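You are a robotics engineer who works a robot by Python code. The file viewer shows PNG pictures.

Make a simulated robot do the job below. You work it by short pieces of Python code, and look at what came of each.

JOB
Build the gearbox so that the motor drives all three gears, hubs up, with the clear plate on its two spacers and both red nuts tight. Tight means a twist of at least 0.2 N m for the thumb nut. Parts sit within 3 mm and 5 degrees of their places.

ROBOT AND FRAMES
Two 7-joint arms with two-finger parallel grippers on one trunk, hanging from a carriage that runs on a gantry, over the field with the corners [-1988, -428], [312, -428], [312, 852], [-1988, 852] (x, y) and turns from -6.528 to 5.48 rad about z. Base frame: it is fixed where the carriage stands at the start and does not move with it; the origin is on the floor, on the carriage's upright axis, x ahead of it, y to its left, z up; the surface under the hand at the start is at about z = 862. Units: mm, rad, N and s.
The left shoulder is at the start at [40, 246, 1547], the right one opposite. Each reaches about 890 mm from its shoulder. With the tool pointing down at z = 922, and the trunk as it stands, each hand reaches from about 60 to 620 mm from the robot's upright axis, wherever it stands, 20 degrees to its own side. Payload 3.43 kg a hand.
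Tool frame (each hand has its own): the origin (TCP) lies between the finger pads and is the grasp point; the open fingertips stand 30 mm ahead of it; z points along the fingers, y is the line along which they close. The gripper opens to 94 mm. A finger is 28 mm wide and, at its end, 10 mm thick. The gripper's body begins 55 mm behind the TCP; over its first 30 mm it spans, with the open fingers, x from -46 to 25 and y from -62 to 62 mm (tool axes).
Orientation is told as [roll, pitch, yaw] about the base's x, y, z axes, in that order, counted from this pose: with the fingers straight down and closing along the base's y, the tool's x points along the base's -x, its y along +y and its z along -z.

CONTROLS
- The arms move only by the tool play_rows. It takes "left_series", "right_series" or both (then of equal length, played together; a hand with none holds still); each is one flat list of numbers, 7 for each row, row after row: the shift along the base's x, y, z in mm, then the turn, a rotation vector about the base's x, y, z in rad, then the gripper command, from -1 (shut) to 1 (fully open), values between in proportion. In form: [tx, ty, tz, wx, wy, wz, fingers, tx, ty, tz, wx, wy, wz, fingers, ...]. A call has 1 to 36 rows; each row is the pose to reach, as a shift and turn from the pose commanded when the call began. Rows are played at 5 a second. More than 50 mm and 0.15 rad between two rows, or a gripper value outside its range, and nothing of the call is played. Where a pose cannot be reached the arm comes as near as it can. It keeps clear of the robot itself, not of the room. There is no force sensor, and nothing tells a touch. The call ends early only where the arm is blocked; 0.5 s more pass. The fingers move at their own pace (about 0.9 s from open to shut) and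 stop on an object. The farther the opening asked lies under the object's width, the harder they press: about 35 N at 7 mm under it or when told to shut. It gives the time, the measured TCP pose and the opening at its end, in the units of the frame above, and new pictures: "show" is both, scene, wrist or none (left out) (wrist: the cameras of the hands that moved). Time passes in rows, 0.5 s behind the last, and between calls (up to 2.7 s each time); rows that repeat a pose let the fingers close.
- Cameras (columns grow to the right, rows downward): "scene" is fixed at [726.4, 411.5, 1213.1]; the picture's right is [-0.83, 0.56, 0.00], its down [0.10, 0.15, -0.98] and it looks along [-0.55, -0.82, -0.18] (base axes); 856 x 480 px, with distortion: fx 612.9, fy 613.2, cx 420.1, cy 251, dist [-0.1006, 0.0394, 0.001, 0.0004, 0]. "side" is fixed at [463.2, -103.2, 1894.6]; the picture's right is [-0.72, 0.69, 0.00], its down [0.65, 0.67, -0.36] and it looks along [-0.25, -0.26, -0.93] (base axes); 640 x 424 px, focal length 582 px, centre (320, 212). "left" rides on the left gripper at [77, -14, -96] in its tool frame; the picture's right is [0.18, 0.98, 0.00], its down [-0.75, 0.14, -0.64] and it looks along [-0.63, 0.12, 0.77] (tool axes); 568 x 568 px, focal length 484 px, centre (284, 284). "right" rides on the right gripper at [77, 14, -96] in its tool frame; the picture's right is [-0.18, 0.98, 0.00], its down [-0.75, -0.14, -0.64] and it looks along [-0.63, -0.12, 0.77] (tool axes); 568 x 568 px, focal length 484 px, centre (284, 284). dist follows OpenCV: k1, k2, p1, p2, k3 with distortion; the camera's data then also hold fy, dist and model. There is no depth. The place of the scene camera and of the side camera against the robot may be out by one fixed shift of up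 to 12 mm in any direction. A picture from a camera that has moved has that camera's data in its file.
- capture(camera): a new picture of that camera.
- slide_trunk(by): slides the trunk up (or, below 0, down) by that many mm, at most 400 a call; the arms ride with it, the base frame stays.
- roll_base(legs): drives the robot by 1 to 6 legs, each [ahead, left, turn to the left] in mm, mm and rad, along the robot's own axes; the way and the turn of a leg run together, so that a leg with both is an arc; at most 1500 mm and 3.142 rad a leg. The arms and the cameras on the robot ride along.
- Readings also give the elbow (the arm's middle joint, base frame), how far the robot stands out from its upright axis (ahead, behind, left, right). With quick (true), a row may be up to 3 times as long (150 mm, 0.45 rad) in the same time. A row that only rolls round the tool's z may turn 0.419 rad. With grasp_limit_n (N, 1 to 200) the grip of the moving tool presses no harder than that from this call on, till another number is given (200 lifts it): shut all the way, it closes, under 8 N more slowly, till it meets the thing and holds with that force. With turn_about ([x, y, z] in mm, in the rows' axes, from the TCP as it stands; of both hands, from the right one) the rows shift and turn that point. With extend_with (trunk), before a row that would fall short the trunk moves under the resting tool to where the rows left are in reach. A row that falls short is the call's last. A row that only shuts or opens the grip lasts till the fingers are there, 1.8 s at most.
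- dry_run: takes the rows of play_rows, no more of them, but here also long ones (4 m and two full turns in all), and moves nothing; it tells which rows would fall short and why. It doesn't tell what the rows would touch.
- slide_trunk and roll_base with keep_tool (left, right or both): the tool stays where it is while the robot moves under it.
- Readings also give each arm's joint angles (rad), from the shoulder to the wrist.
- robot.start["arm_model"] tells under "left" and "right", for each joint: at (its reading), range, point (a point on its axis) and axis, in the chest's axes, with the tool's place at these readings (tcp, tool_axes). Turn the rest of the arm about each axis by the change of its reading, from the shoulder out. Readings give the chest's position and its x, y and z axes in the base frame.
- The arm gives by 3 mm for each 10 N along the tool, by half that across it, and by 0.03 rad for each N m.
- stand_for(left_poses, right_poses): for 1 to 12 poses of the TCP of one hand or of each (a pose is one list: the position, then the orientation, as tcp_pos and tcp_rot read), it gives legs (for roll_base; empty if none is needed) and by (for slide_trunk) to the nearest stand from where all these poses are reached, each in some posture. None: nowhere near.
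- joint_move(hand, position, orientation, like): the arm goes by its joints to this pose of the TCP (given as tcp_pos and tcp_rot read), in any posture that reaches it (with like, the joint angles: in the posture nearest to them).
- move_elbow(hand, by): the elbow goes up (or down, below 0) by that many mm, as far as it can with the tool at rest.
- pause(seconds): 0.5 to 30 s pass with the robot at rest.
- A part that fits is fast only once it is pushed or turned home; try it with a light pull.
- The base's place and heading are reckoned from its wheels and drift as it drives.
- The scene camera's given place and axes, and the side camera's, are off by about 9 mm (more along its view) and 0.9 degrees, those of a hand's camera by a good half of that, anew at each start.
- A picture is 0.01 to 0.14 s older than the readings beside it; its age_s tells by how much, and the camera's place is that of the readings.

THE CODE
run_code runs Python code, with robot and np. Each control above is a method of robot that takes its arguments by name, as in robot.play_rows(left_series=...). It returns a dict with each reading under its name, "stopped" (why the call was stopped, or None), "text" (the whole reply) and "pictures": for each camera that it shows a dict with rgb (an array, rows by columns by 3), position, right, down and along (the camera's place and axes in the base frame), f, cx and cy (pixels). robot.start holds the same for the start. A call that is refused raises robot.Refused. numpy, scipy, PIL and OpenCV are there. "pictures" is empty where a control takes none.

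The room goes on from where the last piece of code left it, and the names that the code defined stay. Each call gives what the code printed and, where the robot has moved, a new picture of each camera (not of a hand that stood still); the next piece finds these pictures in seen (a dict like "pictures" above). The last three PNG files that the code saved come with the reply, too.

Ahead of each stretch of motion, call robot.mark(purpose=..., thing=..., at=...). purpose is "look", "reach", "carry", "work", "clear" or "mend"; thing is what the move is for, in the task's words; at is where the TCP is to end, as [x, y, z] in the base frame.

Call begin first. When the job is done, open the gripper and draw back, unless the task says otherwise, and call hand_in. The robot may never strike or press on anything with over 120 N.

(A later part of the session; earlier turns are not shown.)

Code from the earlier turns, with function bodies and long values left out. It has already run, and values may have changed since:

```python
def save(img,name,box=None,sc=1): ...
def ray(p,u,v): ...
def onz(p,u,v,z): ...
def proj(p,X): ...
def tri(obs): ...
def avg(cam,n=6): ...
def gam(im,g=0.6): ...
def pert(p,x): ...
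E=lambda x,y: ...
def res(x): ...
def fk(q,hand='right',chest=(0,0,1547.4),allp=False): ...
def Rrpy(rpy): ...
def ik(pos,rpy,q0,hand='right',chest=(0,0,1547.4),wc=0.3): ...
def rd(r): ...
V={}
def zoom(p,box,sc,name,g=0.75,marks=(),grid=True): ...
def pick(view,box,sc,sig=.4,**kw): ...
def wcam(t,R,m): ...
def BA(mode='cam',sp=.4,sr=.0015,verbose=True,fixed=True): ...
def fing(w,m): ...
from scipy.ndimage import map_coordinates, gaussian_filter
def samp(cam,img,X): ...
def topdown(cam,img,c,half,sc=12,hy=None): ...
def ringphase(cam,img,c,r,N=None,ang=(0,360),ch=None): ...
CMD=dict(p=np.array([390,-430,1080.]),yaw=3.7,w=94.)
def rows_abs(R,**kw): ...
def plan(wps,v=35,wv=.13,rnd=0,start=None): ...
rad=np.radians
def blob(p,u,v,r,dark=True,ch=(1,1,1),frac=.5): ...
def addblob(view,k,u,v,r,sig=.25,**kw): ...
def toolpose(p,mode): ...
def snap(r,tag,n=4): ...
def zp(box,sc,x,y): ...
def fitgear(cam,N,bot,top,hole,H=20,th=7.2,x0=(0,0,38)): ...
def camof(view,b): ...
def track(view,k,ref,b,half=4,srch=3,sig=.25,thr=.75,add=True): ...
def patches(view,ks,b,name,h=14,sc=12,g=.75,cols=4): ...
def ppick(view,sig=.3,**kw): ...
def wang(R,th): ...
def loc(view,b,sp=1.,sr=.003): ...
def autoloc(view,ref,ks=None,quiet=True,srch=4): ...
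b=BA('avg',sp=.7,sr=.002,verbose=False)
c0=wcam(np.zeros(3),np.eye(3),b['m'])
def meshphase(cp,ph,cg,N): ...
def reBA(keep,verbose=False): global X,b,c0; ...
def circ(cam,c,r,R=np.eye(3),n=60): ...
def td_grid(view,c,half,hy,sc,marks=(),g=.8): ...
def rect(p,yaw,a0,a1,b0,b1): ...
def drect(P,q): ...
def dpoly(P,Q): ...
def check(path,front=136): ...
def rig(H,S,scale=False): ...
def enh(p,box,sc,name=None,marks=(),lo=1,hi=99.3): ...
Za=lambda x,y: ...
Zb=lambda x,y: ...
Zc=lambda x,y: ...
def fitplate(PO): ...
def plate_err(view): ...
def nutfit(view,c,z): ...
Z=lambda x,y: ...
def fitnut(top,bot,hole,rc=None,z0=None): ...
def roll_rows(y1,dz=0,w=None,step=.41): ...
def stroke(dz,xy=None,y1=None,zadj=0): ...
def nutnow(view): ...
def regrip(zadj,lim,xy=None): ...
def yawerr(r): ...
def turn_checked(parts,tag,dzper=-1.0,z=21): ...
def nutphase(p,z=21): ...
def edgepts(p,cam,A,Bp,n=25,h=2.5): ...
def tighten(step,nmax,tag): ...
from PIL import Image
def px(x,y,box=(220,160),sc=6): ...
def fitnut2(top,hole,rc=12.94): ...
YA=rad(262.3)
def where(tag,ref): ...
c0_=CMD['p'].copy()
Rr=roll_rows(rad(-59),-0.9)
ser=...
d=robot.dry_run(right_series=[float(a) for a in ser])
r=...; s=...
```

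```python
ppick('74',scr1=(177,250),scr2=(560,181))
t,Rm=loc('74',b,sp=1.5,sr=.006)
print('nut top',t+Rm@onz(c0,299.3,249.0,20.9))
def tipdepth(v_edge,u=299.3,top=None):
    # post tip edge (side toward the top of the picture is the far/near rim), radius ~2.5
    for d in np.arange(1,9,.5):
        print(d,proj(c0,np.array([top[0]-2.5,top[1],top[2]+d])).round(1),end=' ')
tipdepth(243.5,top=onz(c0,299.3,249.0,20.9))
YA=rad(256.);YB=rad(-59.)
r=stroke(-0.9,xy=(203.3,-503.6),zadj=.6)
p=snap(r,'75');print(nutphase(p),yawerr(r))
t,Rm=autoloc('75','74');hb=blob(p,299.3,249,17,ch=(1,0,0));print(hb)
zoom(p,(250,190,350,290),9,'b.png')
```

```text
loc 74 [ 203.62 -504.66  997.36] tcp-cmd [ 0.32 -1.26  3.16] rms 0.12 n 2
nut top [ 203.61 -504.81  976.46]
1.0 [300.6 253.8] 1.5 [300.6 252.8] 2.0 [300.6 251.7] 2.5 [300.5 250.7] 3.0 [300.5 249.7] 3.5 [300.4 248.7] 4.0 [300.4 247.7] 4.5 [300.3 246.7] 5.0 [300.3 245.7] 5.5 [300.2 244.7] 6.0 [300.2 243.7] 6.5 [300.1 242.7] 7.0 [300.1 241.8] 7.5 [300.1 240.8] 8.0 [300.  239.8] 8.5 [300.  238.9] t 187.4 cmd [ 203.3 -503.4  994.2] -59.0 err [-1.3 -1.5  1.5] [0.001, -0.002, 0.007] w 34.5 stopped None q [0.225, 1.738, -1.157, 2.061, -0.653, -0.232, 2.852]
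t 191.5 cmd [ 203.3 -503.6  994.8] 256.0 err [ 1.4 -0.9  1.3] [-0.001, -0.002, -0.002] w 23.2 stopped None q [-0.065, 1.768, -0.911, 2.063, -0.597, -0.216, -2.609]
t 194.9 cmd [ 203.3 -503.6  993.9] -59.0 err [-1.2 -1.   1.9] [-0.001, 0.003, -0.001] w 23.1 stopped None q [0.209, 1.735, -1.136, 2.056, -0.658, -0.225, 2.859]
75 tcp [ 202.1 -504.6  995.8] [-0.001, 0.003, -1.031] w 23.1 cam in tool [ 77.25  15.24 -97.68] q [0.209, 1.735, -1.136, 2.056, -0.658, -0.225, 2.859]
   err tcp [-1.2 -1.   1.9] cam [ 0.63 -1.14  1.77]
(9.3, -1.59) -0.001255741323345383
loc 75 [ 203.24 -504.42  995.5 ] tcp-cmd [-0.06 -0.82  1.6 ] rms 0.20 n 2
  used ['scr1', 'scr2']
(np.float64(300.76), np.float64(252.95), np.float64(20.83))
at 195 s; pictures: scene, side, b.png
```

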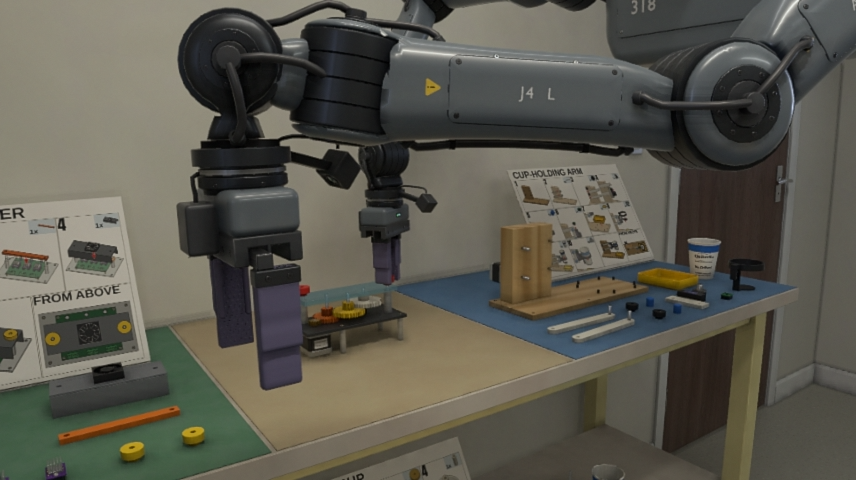

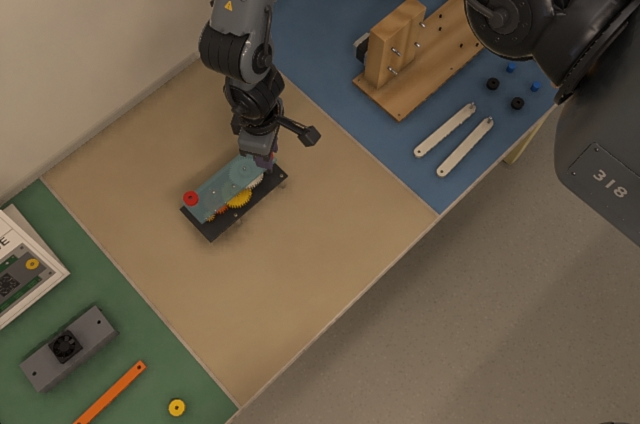

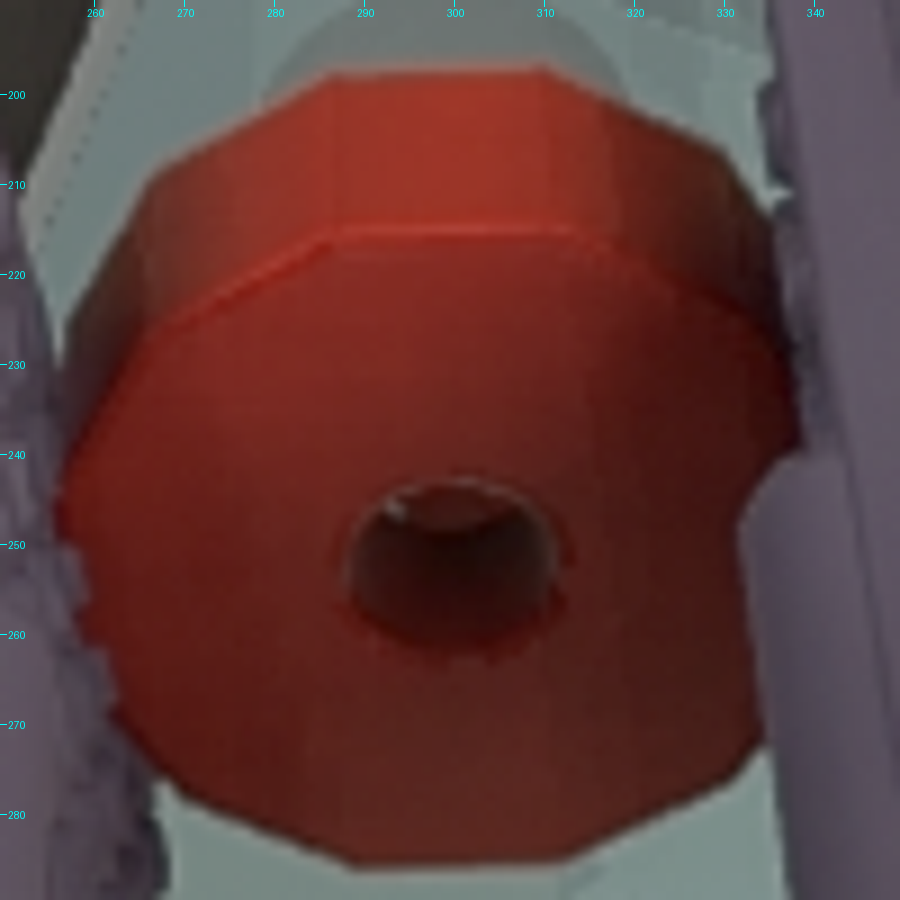

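```python
ims=[]
for tag in ('76','77'):
    r=stroke(-0.9,xy=(203.3,-503.8),zadj=0)
    p=snap(r,tag);print(nutphase(p),yawerr(r))
    ims.append(np.array(Image.fromarray(gam(p['rgb'],.7)).crop((250,190,350,290)).resize((700,700),Image.BICUBIC)))
    if r['stopped'] or r['right_gripper_width']>23.9 or yawerr(r)>.012: break
Image.fromarray(np.hstack(ims)).save('a.png')
t,Rm=autoloc(tag,'74')
```

```text
t 195.7 cmd [ 203.3 -503.6  993.9] -59.0 err [-0.8 -0.8  2. ] [-0.002, 0.004, -0.001] w 33.9 stopped None q [0.209, 1.737, -1.138, 2.056, -0.658, -0.223, 2.859]
t 199.8 cmd [ 203.3 -503.8  993.9] 256.0 err [ 0.2 -1.4  0.5] [0.001, -0.003, 0.0] w 23.1 stopped None q [-0.056, 1.756, -0.922, 2.054, -0.6, -0.222, -2.618]
t 203.2 cmd [ 203.3 -503.8  993. ] -59.0 err [-0.3 -2.4  0.9] [-0.003, -0.002, -0.003] w 23.1 stopped None q [0.206, 1.726, -1.141, 2.049, -0.651, -0.236, 2.859]
76 tcp [ 203.  -506.2  993.9] [-0.003, -0.002, -1.033] w 23.1 cam in tool [ 77.93  16.5  -97.11] q [0.206, 1.726, -1.141, 2.049, -0.651, -0.236, 2.859]
   err tcp [-0.3 -2.4  0.9] cam [ 2.43 -1.39  0.3 ]
(-6.3, -1.1) -0.0032557413233456067
t 204.0 cmd [ 203.3 -503.8  993. ] -59.0 err [0.9 0.1 0.6] [-0.001, 0.001, -0.001] w 34.0 stopped None q [0.206, 1.724, -1.14, 2.049, -0.654, -0.234, 2.857]
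t 208.3 cmd [ 203.3 -503.8  993. ] 256.0 err [ 0.8 -2.4  0.1] [0.006, -0.003, 0.0] w 23.3 stopped None q [-0.065, 1.752, -0.92, 2.049, -0.586, -0.223, -2.625]
t 212.2 cmd [ 203.3 -503.8  992.1] -59.0 err [-0.1 -2.   0.5] [-0.002, 0.006, -0.002] w 23.3 stopped None q [0.248, 1.728, -1.173, 2.047, -0.663, -0.225, 2.852]
77 tcp [ 203.2 -505.8  992.6] [-0.002, 0.006, -1.032] w 23.3 cam in tool [ 77.48  16.18 -98.47] q [0.248, 1.728, -1.173, 2.047, -0.663, -0.225, 2.852]
   err tcp [-0.1 -2.   0.5] cam [ 2.77 -1.64  1.39]
(9.3, -1.19) -0.002255741323345717
loc 77 [ 203.94 -505.56  992.7 ] tcp-cmd [ 0.64 -1.76  0.6 ] rms 0.07 n 2
  used ['scr1', 'scr2']
at 212 s; pictures: scene, side, a.png
```

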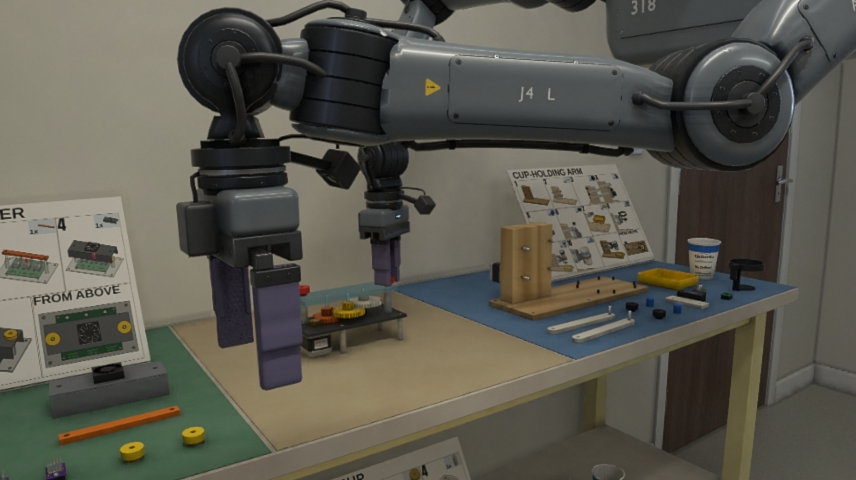

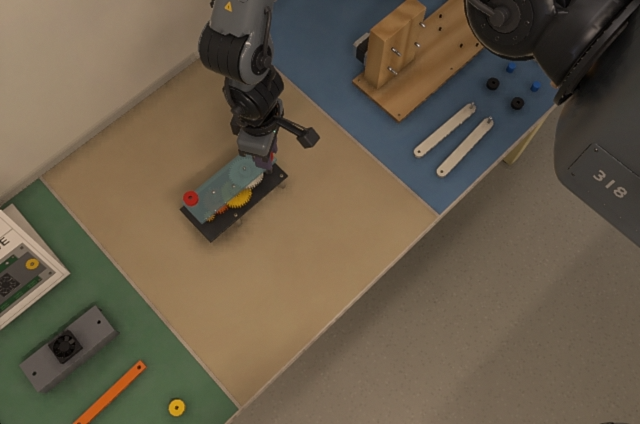

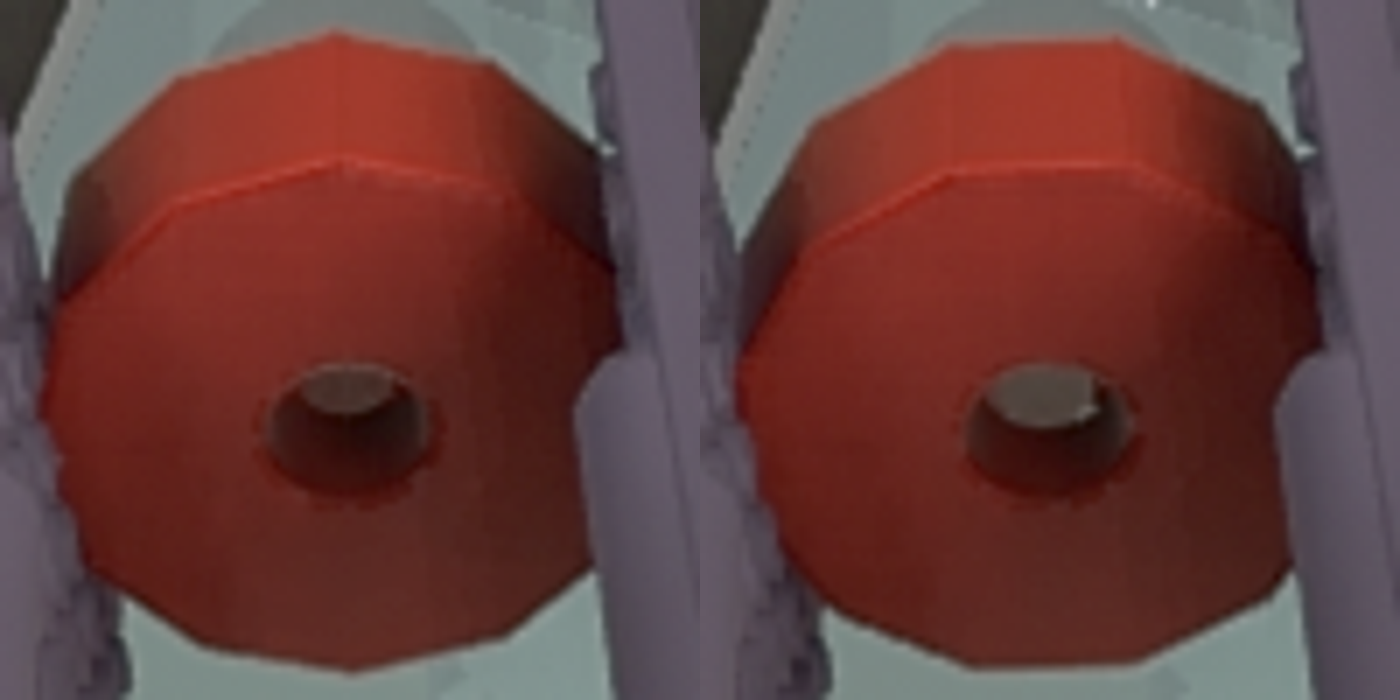

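```python
r=regrip(0.3,200,xy=(203.3,-503.8))
r=rows_abs(roll_rows(rad(256-180),-0.45))
p=snap(r,'78');ph=nutphase(p);print(ph,yawerr(r),r['right_gripper_width'])
log=[(np.degrees(CMD['yaw']),ph[0],r['right_gripper_width'],yawerr(r))]
for i in range(3):
    c=CMD['p'].copy();y=CMD['yaw']
    r=rows_abs([[*c,y-rad(44*k),0] for k in(.3,.7,1)])
    p=snap(r,f'79_{i}',n=2);ph=nutphase(p)
    log.append((np.degrees(CMD['yaw']),ph[0],r['right_gripper_width'],yawerr(r)))
    lag=(log[-2][1]-ph[0]+4)%30-4
    print('   phase',ph,'lag',round(lag,1))
    if lag>4 or r['right_gripper_width']>23.9 or r['stopped'] or yawerr(r)>.008: break
print(np.round(log,3))
zoom(p,(230,170,370,310),6,'a.png')
```

```text
t 213.6 cmd [ 203.3 -503.8  992.1] -59.0 err [ 1.3 -0.5  1.3] [-0.002, 0.006, -0.002] w 33.9 stopped None q [0.248, 1.728, -1.171, 2.047, -0.665, -0.225, 2.854]
t 217.7 cmd [ 203.3 -503.8  992.4] 256.0 err [1.5 0.2 1. ] [0.004, -0.003, 0.003] w 23.2 stopped None q [-0.031, 1.749, -0.941, 2.056, -0.604, -0.227, -2.623]
t 219.9 cmd [ 203.3  -503.8   991.95] 76.0 err [ 0.2  -3.8  -0.05] [-0.003, 0.004, 0.001] w 23.1 stopped None q [0.117, 1.735, -1.068, 2.046, -0.632, -0.23, 0.501]
78 tcp [ 203.5 -507.6  991.9] [-0.003, 0.004, 1.327] w 23.1 cam in tool [ 75.24  15.61 -98.05] q [0.117, 1.735, -1.068, 2.046, -0.632, -0.23, 0.501]
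   err tcp [ 0.2  -3.8  -0.05] cam [-0.33 -2.85 -0.03]
(-5.9, -3.09) 0.0005497684843094319 23.1
t 220.9 cmd [ 203.3  -503.8   991.95] 32.0 err [-2.1  -3.2  -0.05] [-0.002, 0.002, 0.016] w 23.2 stopped None q [0.15, 1.733, -1.098, 2.047, -0.637, -0.23, 1.251]
79_0 tcp [ 201.2 -507.   991.9] [-0.002, 0.002, 0.575] w 23.2 cam in tool [ 75.51  15.25 -97.88] q [0.15, 1.733, -1.098, 2.047, -0.637, -0.23, 1.251]
   err tcp [-2.1  -3.2  -0.05] cam [-0.55 -2.41  0.06]
   phase (-9.5, -2.52) lag 3.6
[[76.   -5.9  23.1   0.  ]
 [32.   -9.5  23.2   0.02]]
at 221 s; pictures: scene, right, side, a.png
```

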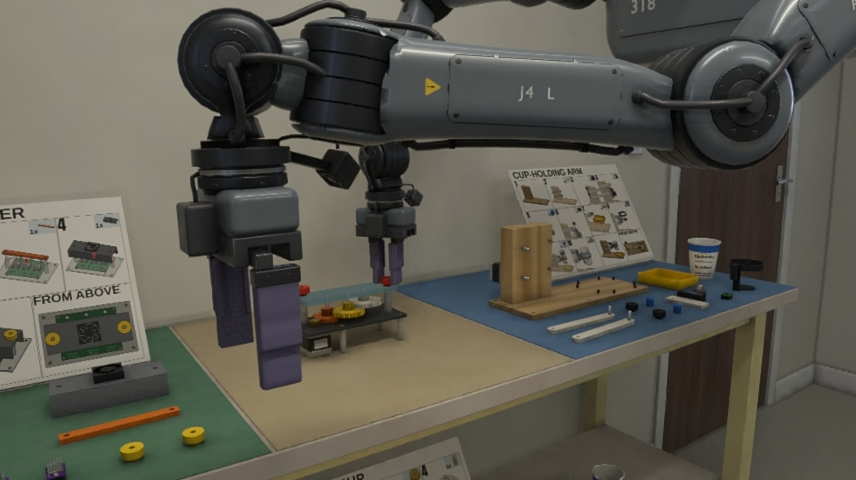

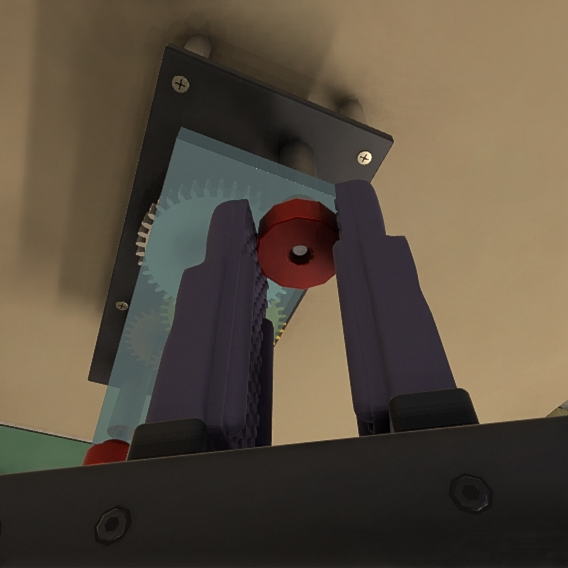

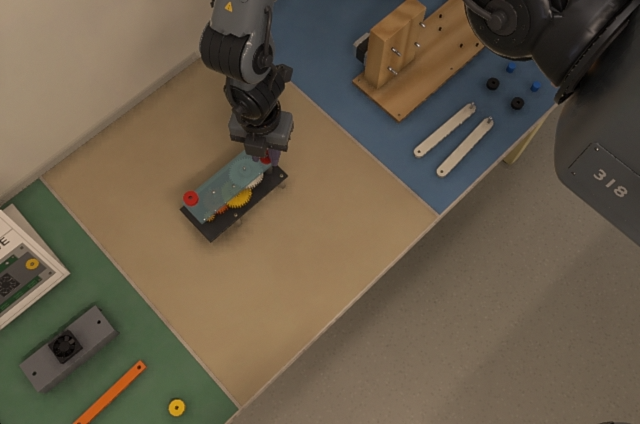

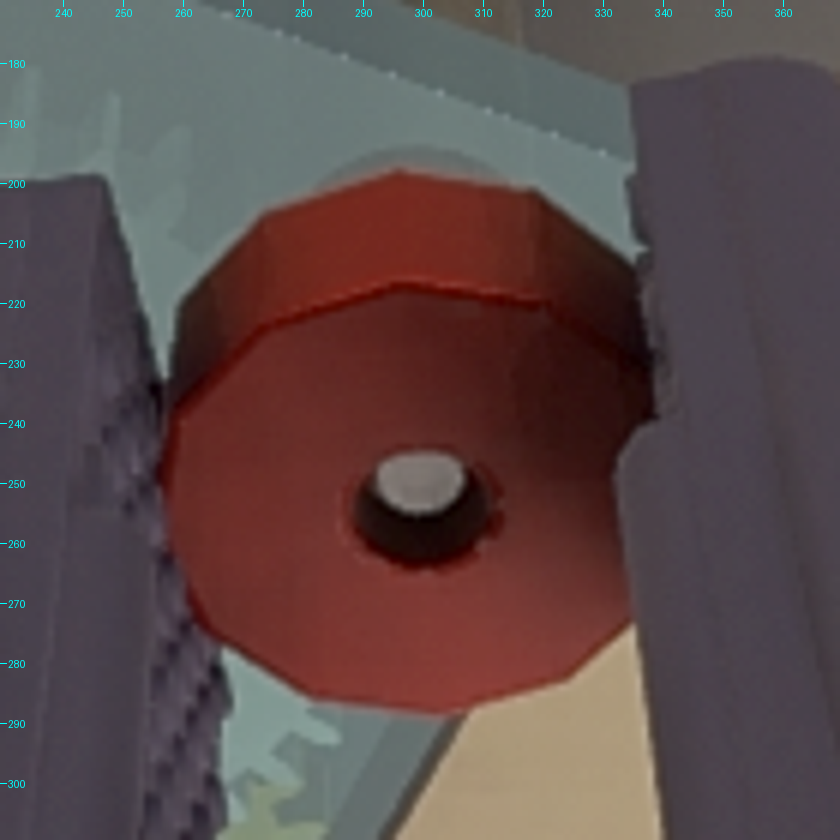

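```python
c=CMD['p'].copy();y=CMD['yaw']
r=rows_abs([[*c,y-rad(16*k),0] for k in(.5,1)])
p=snap(r,'80',n=3);ph=nutphase(p)
print('phase',ph,'lag',(log[-1][1]-ph[0]+4)%30-4,'yawerr',yawerr(r),r['right_gripper_width'])
zoom(p,(230,170,370,310),6,'a.png')
```

```text
t 221.8 cmd [ 203.3  -503.8   991.95] 16.0 err [ 1.5  -1.8   0.75] [-0.004, 0.001, 0.014] w 24.4 stopped None q [0.164, 1.73, -1.103, 2.047, -0.644, -0.232, 1.536]
80 tcp [ 204.8 -505.6  992.7] [-0.004, 0.001, 0.293] w 24.4 cam in tool [ 78.03  15.5  -96.38] q [0.164, 1.73, -1.103, 2.047, -0.644, -0.232, 1.536]
   err tcp [ 1.5  -1.8   0.75] cam [ 1.04 -1.53 -0.61]
phase (11.9, -0.56) lag 8.600000000000001 yawerr 0.013747319680907033 24.4
at 222 s; pictures: scene, right, side, a.png
```

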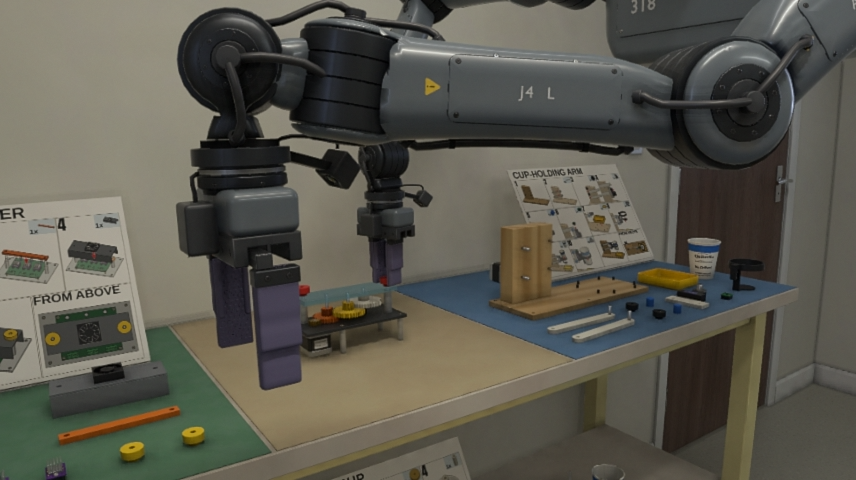

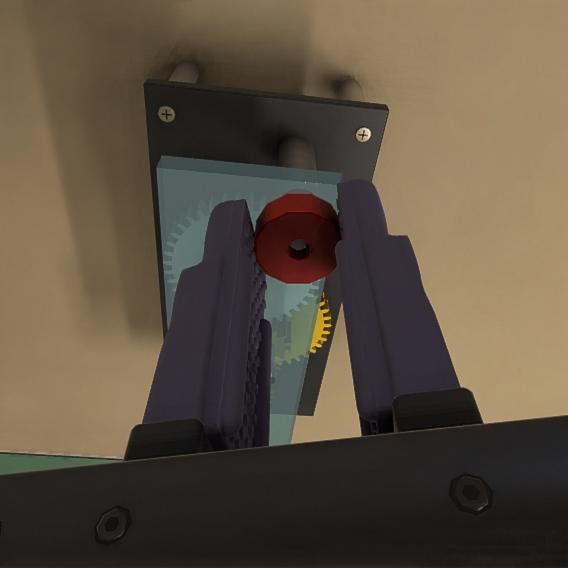

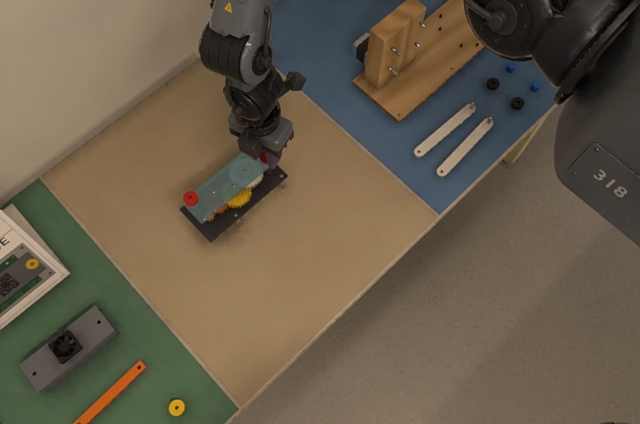

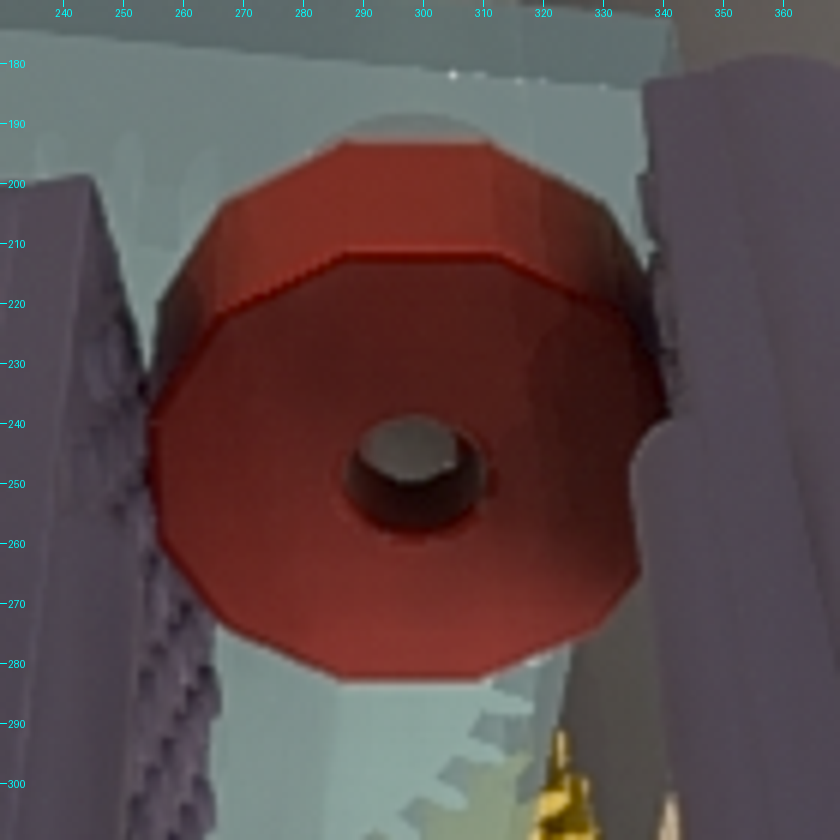

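```python
robot.mark(purpose='clear',thing='red nut',at=[250,-430,1110])
rows_abs([[*CMD['p'],CMD['yaw'],44]])
y=CMD['yaw']
r=rows_abs(plan([[203.3,-503.8,1030,y,60],[250,-430,1110,y,94]],v=32,rnd=.8))
p=snap(r,'81')
zoom(p,(0,0,568,568),2,'a.png')
s=avg('scene',10);zoom(s,(290,260,420,360),8,'b.png')
s2=avg('side',10);zoom(s2,(165,125,305,255),7,'c.png')
```

```text
t 222.6 cmd [ 203.3  -503.8   991.95] 16.0 err [ 1.5  -1.    0.45] [-0.002, 0.001, -0.0] w 44.4 stopped None q [0.164, 1.73, -1.105, 2.047, -0.642, -0.23, 1.546]
t 224.5 cmd [ 250. -430. 1110.] 16.0 err [-1.3 -2.  -0.3] [-0.002, 0.0, -0.0] w 93.7 stopped None q [0.3, 1.772, -0.768, 2.344, -1.103, -0.171, 1.918]
81 tcp [ 248.7 -432.  1109.7] [-0.002, 0.0, 0.279] w 93.7 cam in tool [ 75.59  16.26 -98.33] q [0.3, 1.772, -0.768, 2.344, -1.103, -0.171, 1.918]
   err tcp [-1.3 -2.  -0.3] cam [ 0.2  -0.24  0.14]
at 224 s; pictures: scene, right, side, a.png, b.png, c.png
```

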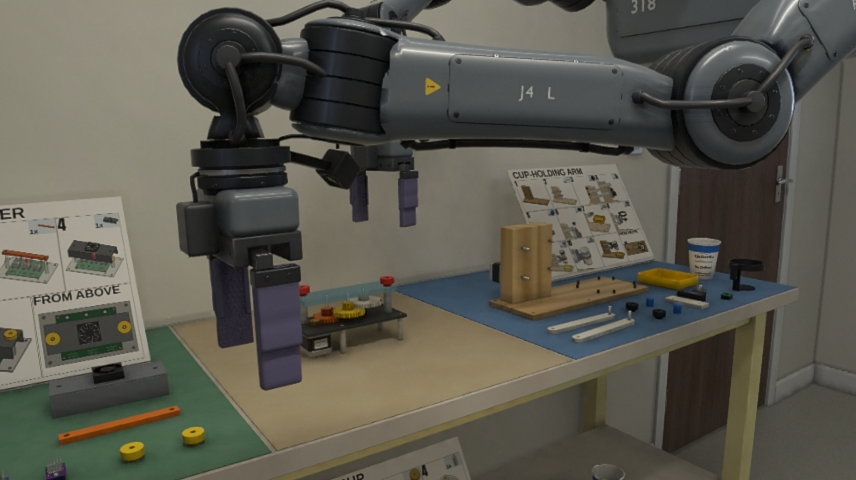

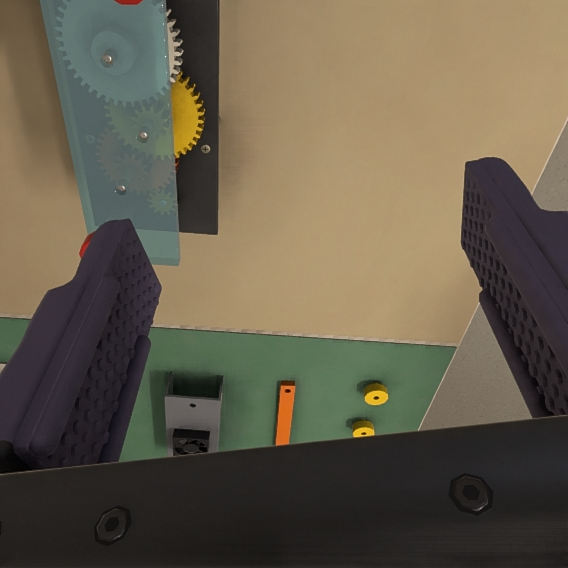

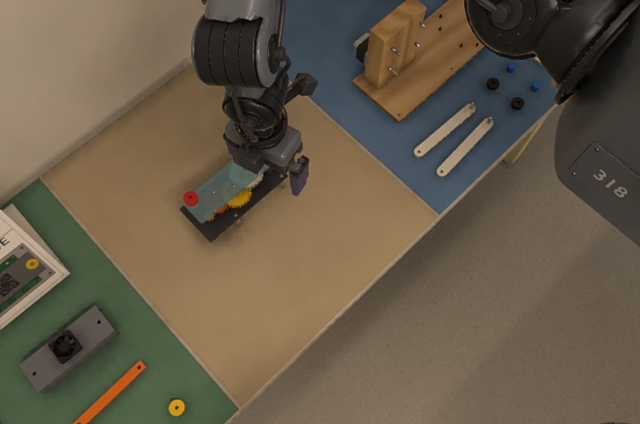

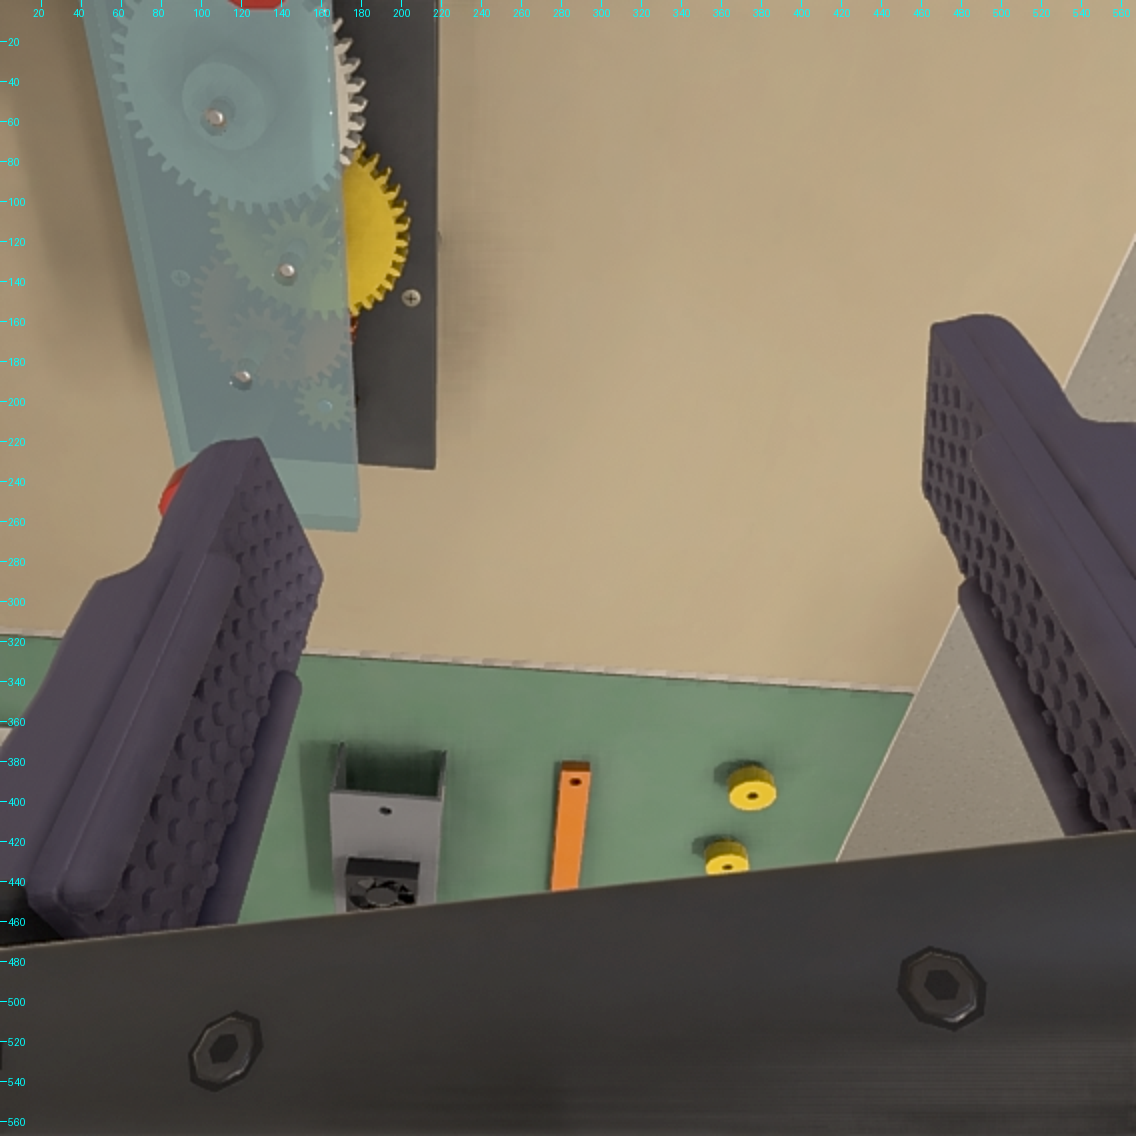

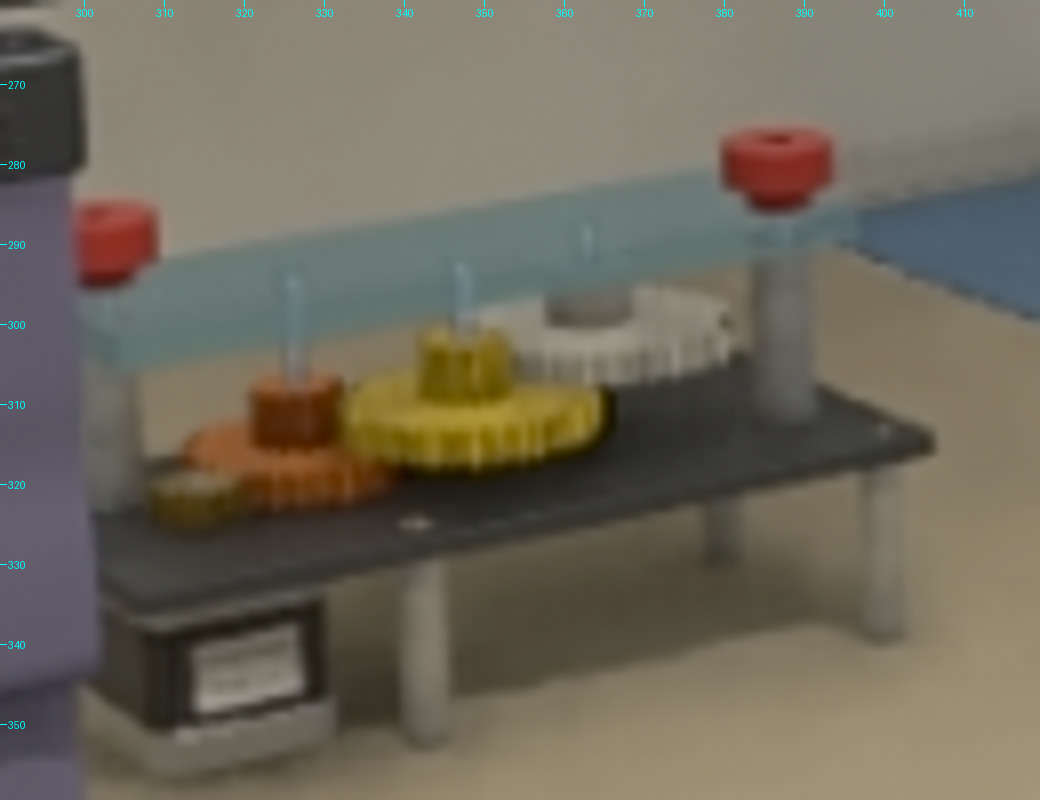

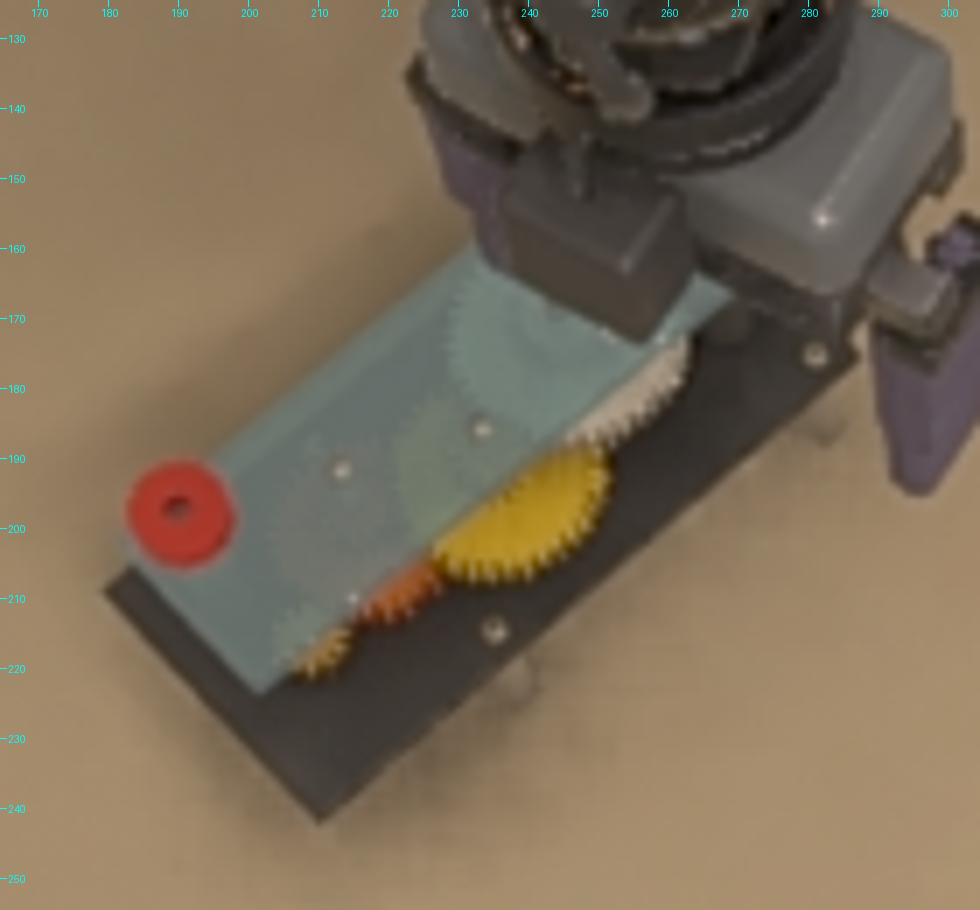

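```python
for nm,now,fn in(('scene',s,'a.png'),('side',s2,'b.png')):
    A=robot.start['pictures'][nm]['rgb'];B=now['rgb']
    D=np.clip(np.abs(gaussian_filter(A.astype(float),(1,1,0))*B.mean()/A.mean()-gaussian_filter(B.astype(float),(1,1,0)))*4,0,255).astype(np.uint8)
    Image.fromarray(np.vstack([A,D])).save(fn)
```

```text
at 224 s; pictures: a.png, b.png
```

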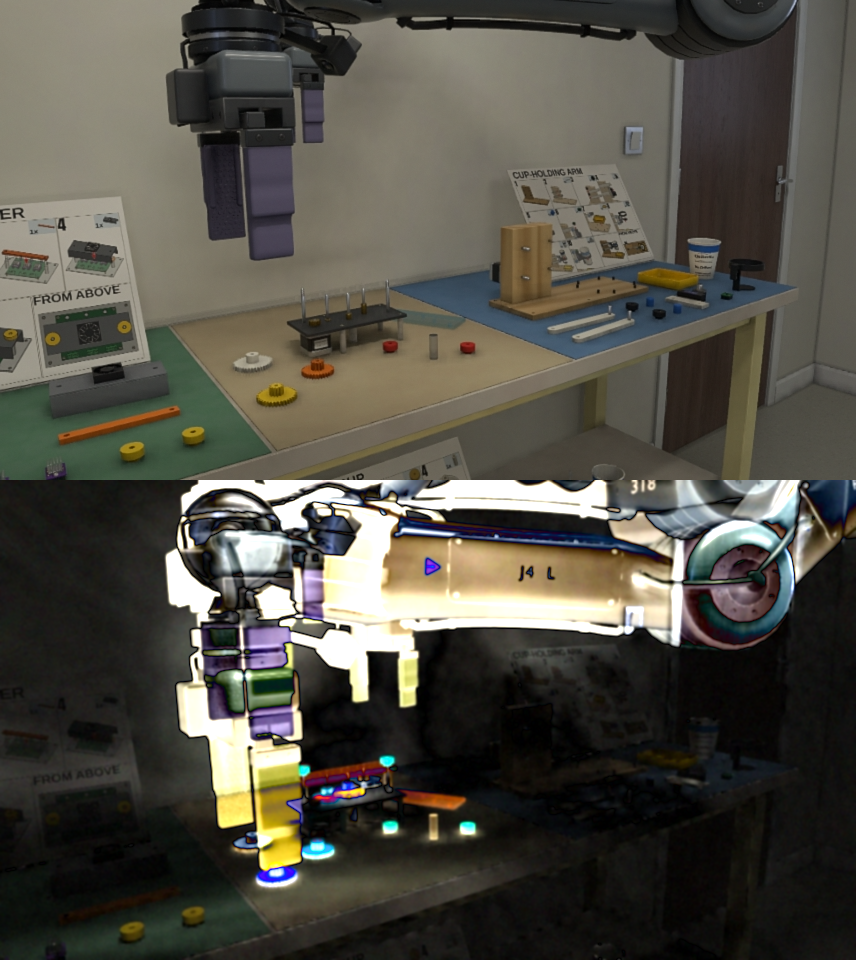

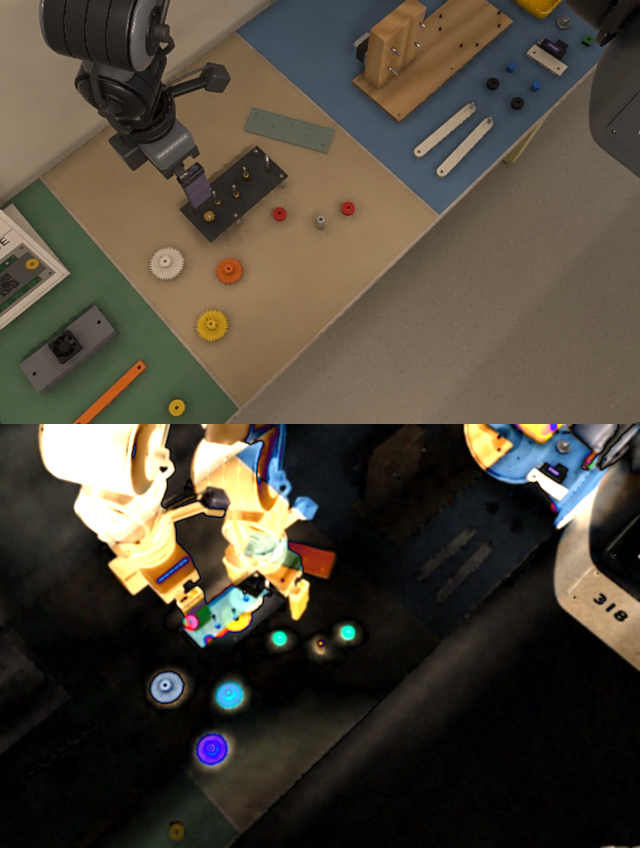

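Request:
hand_in()

```text
Handed in.
```

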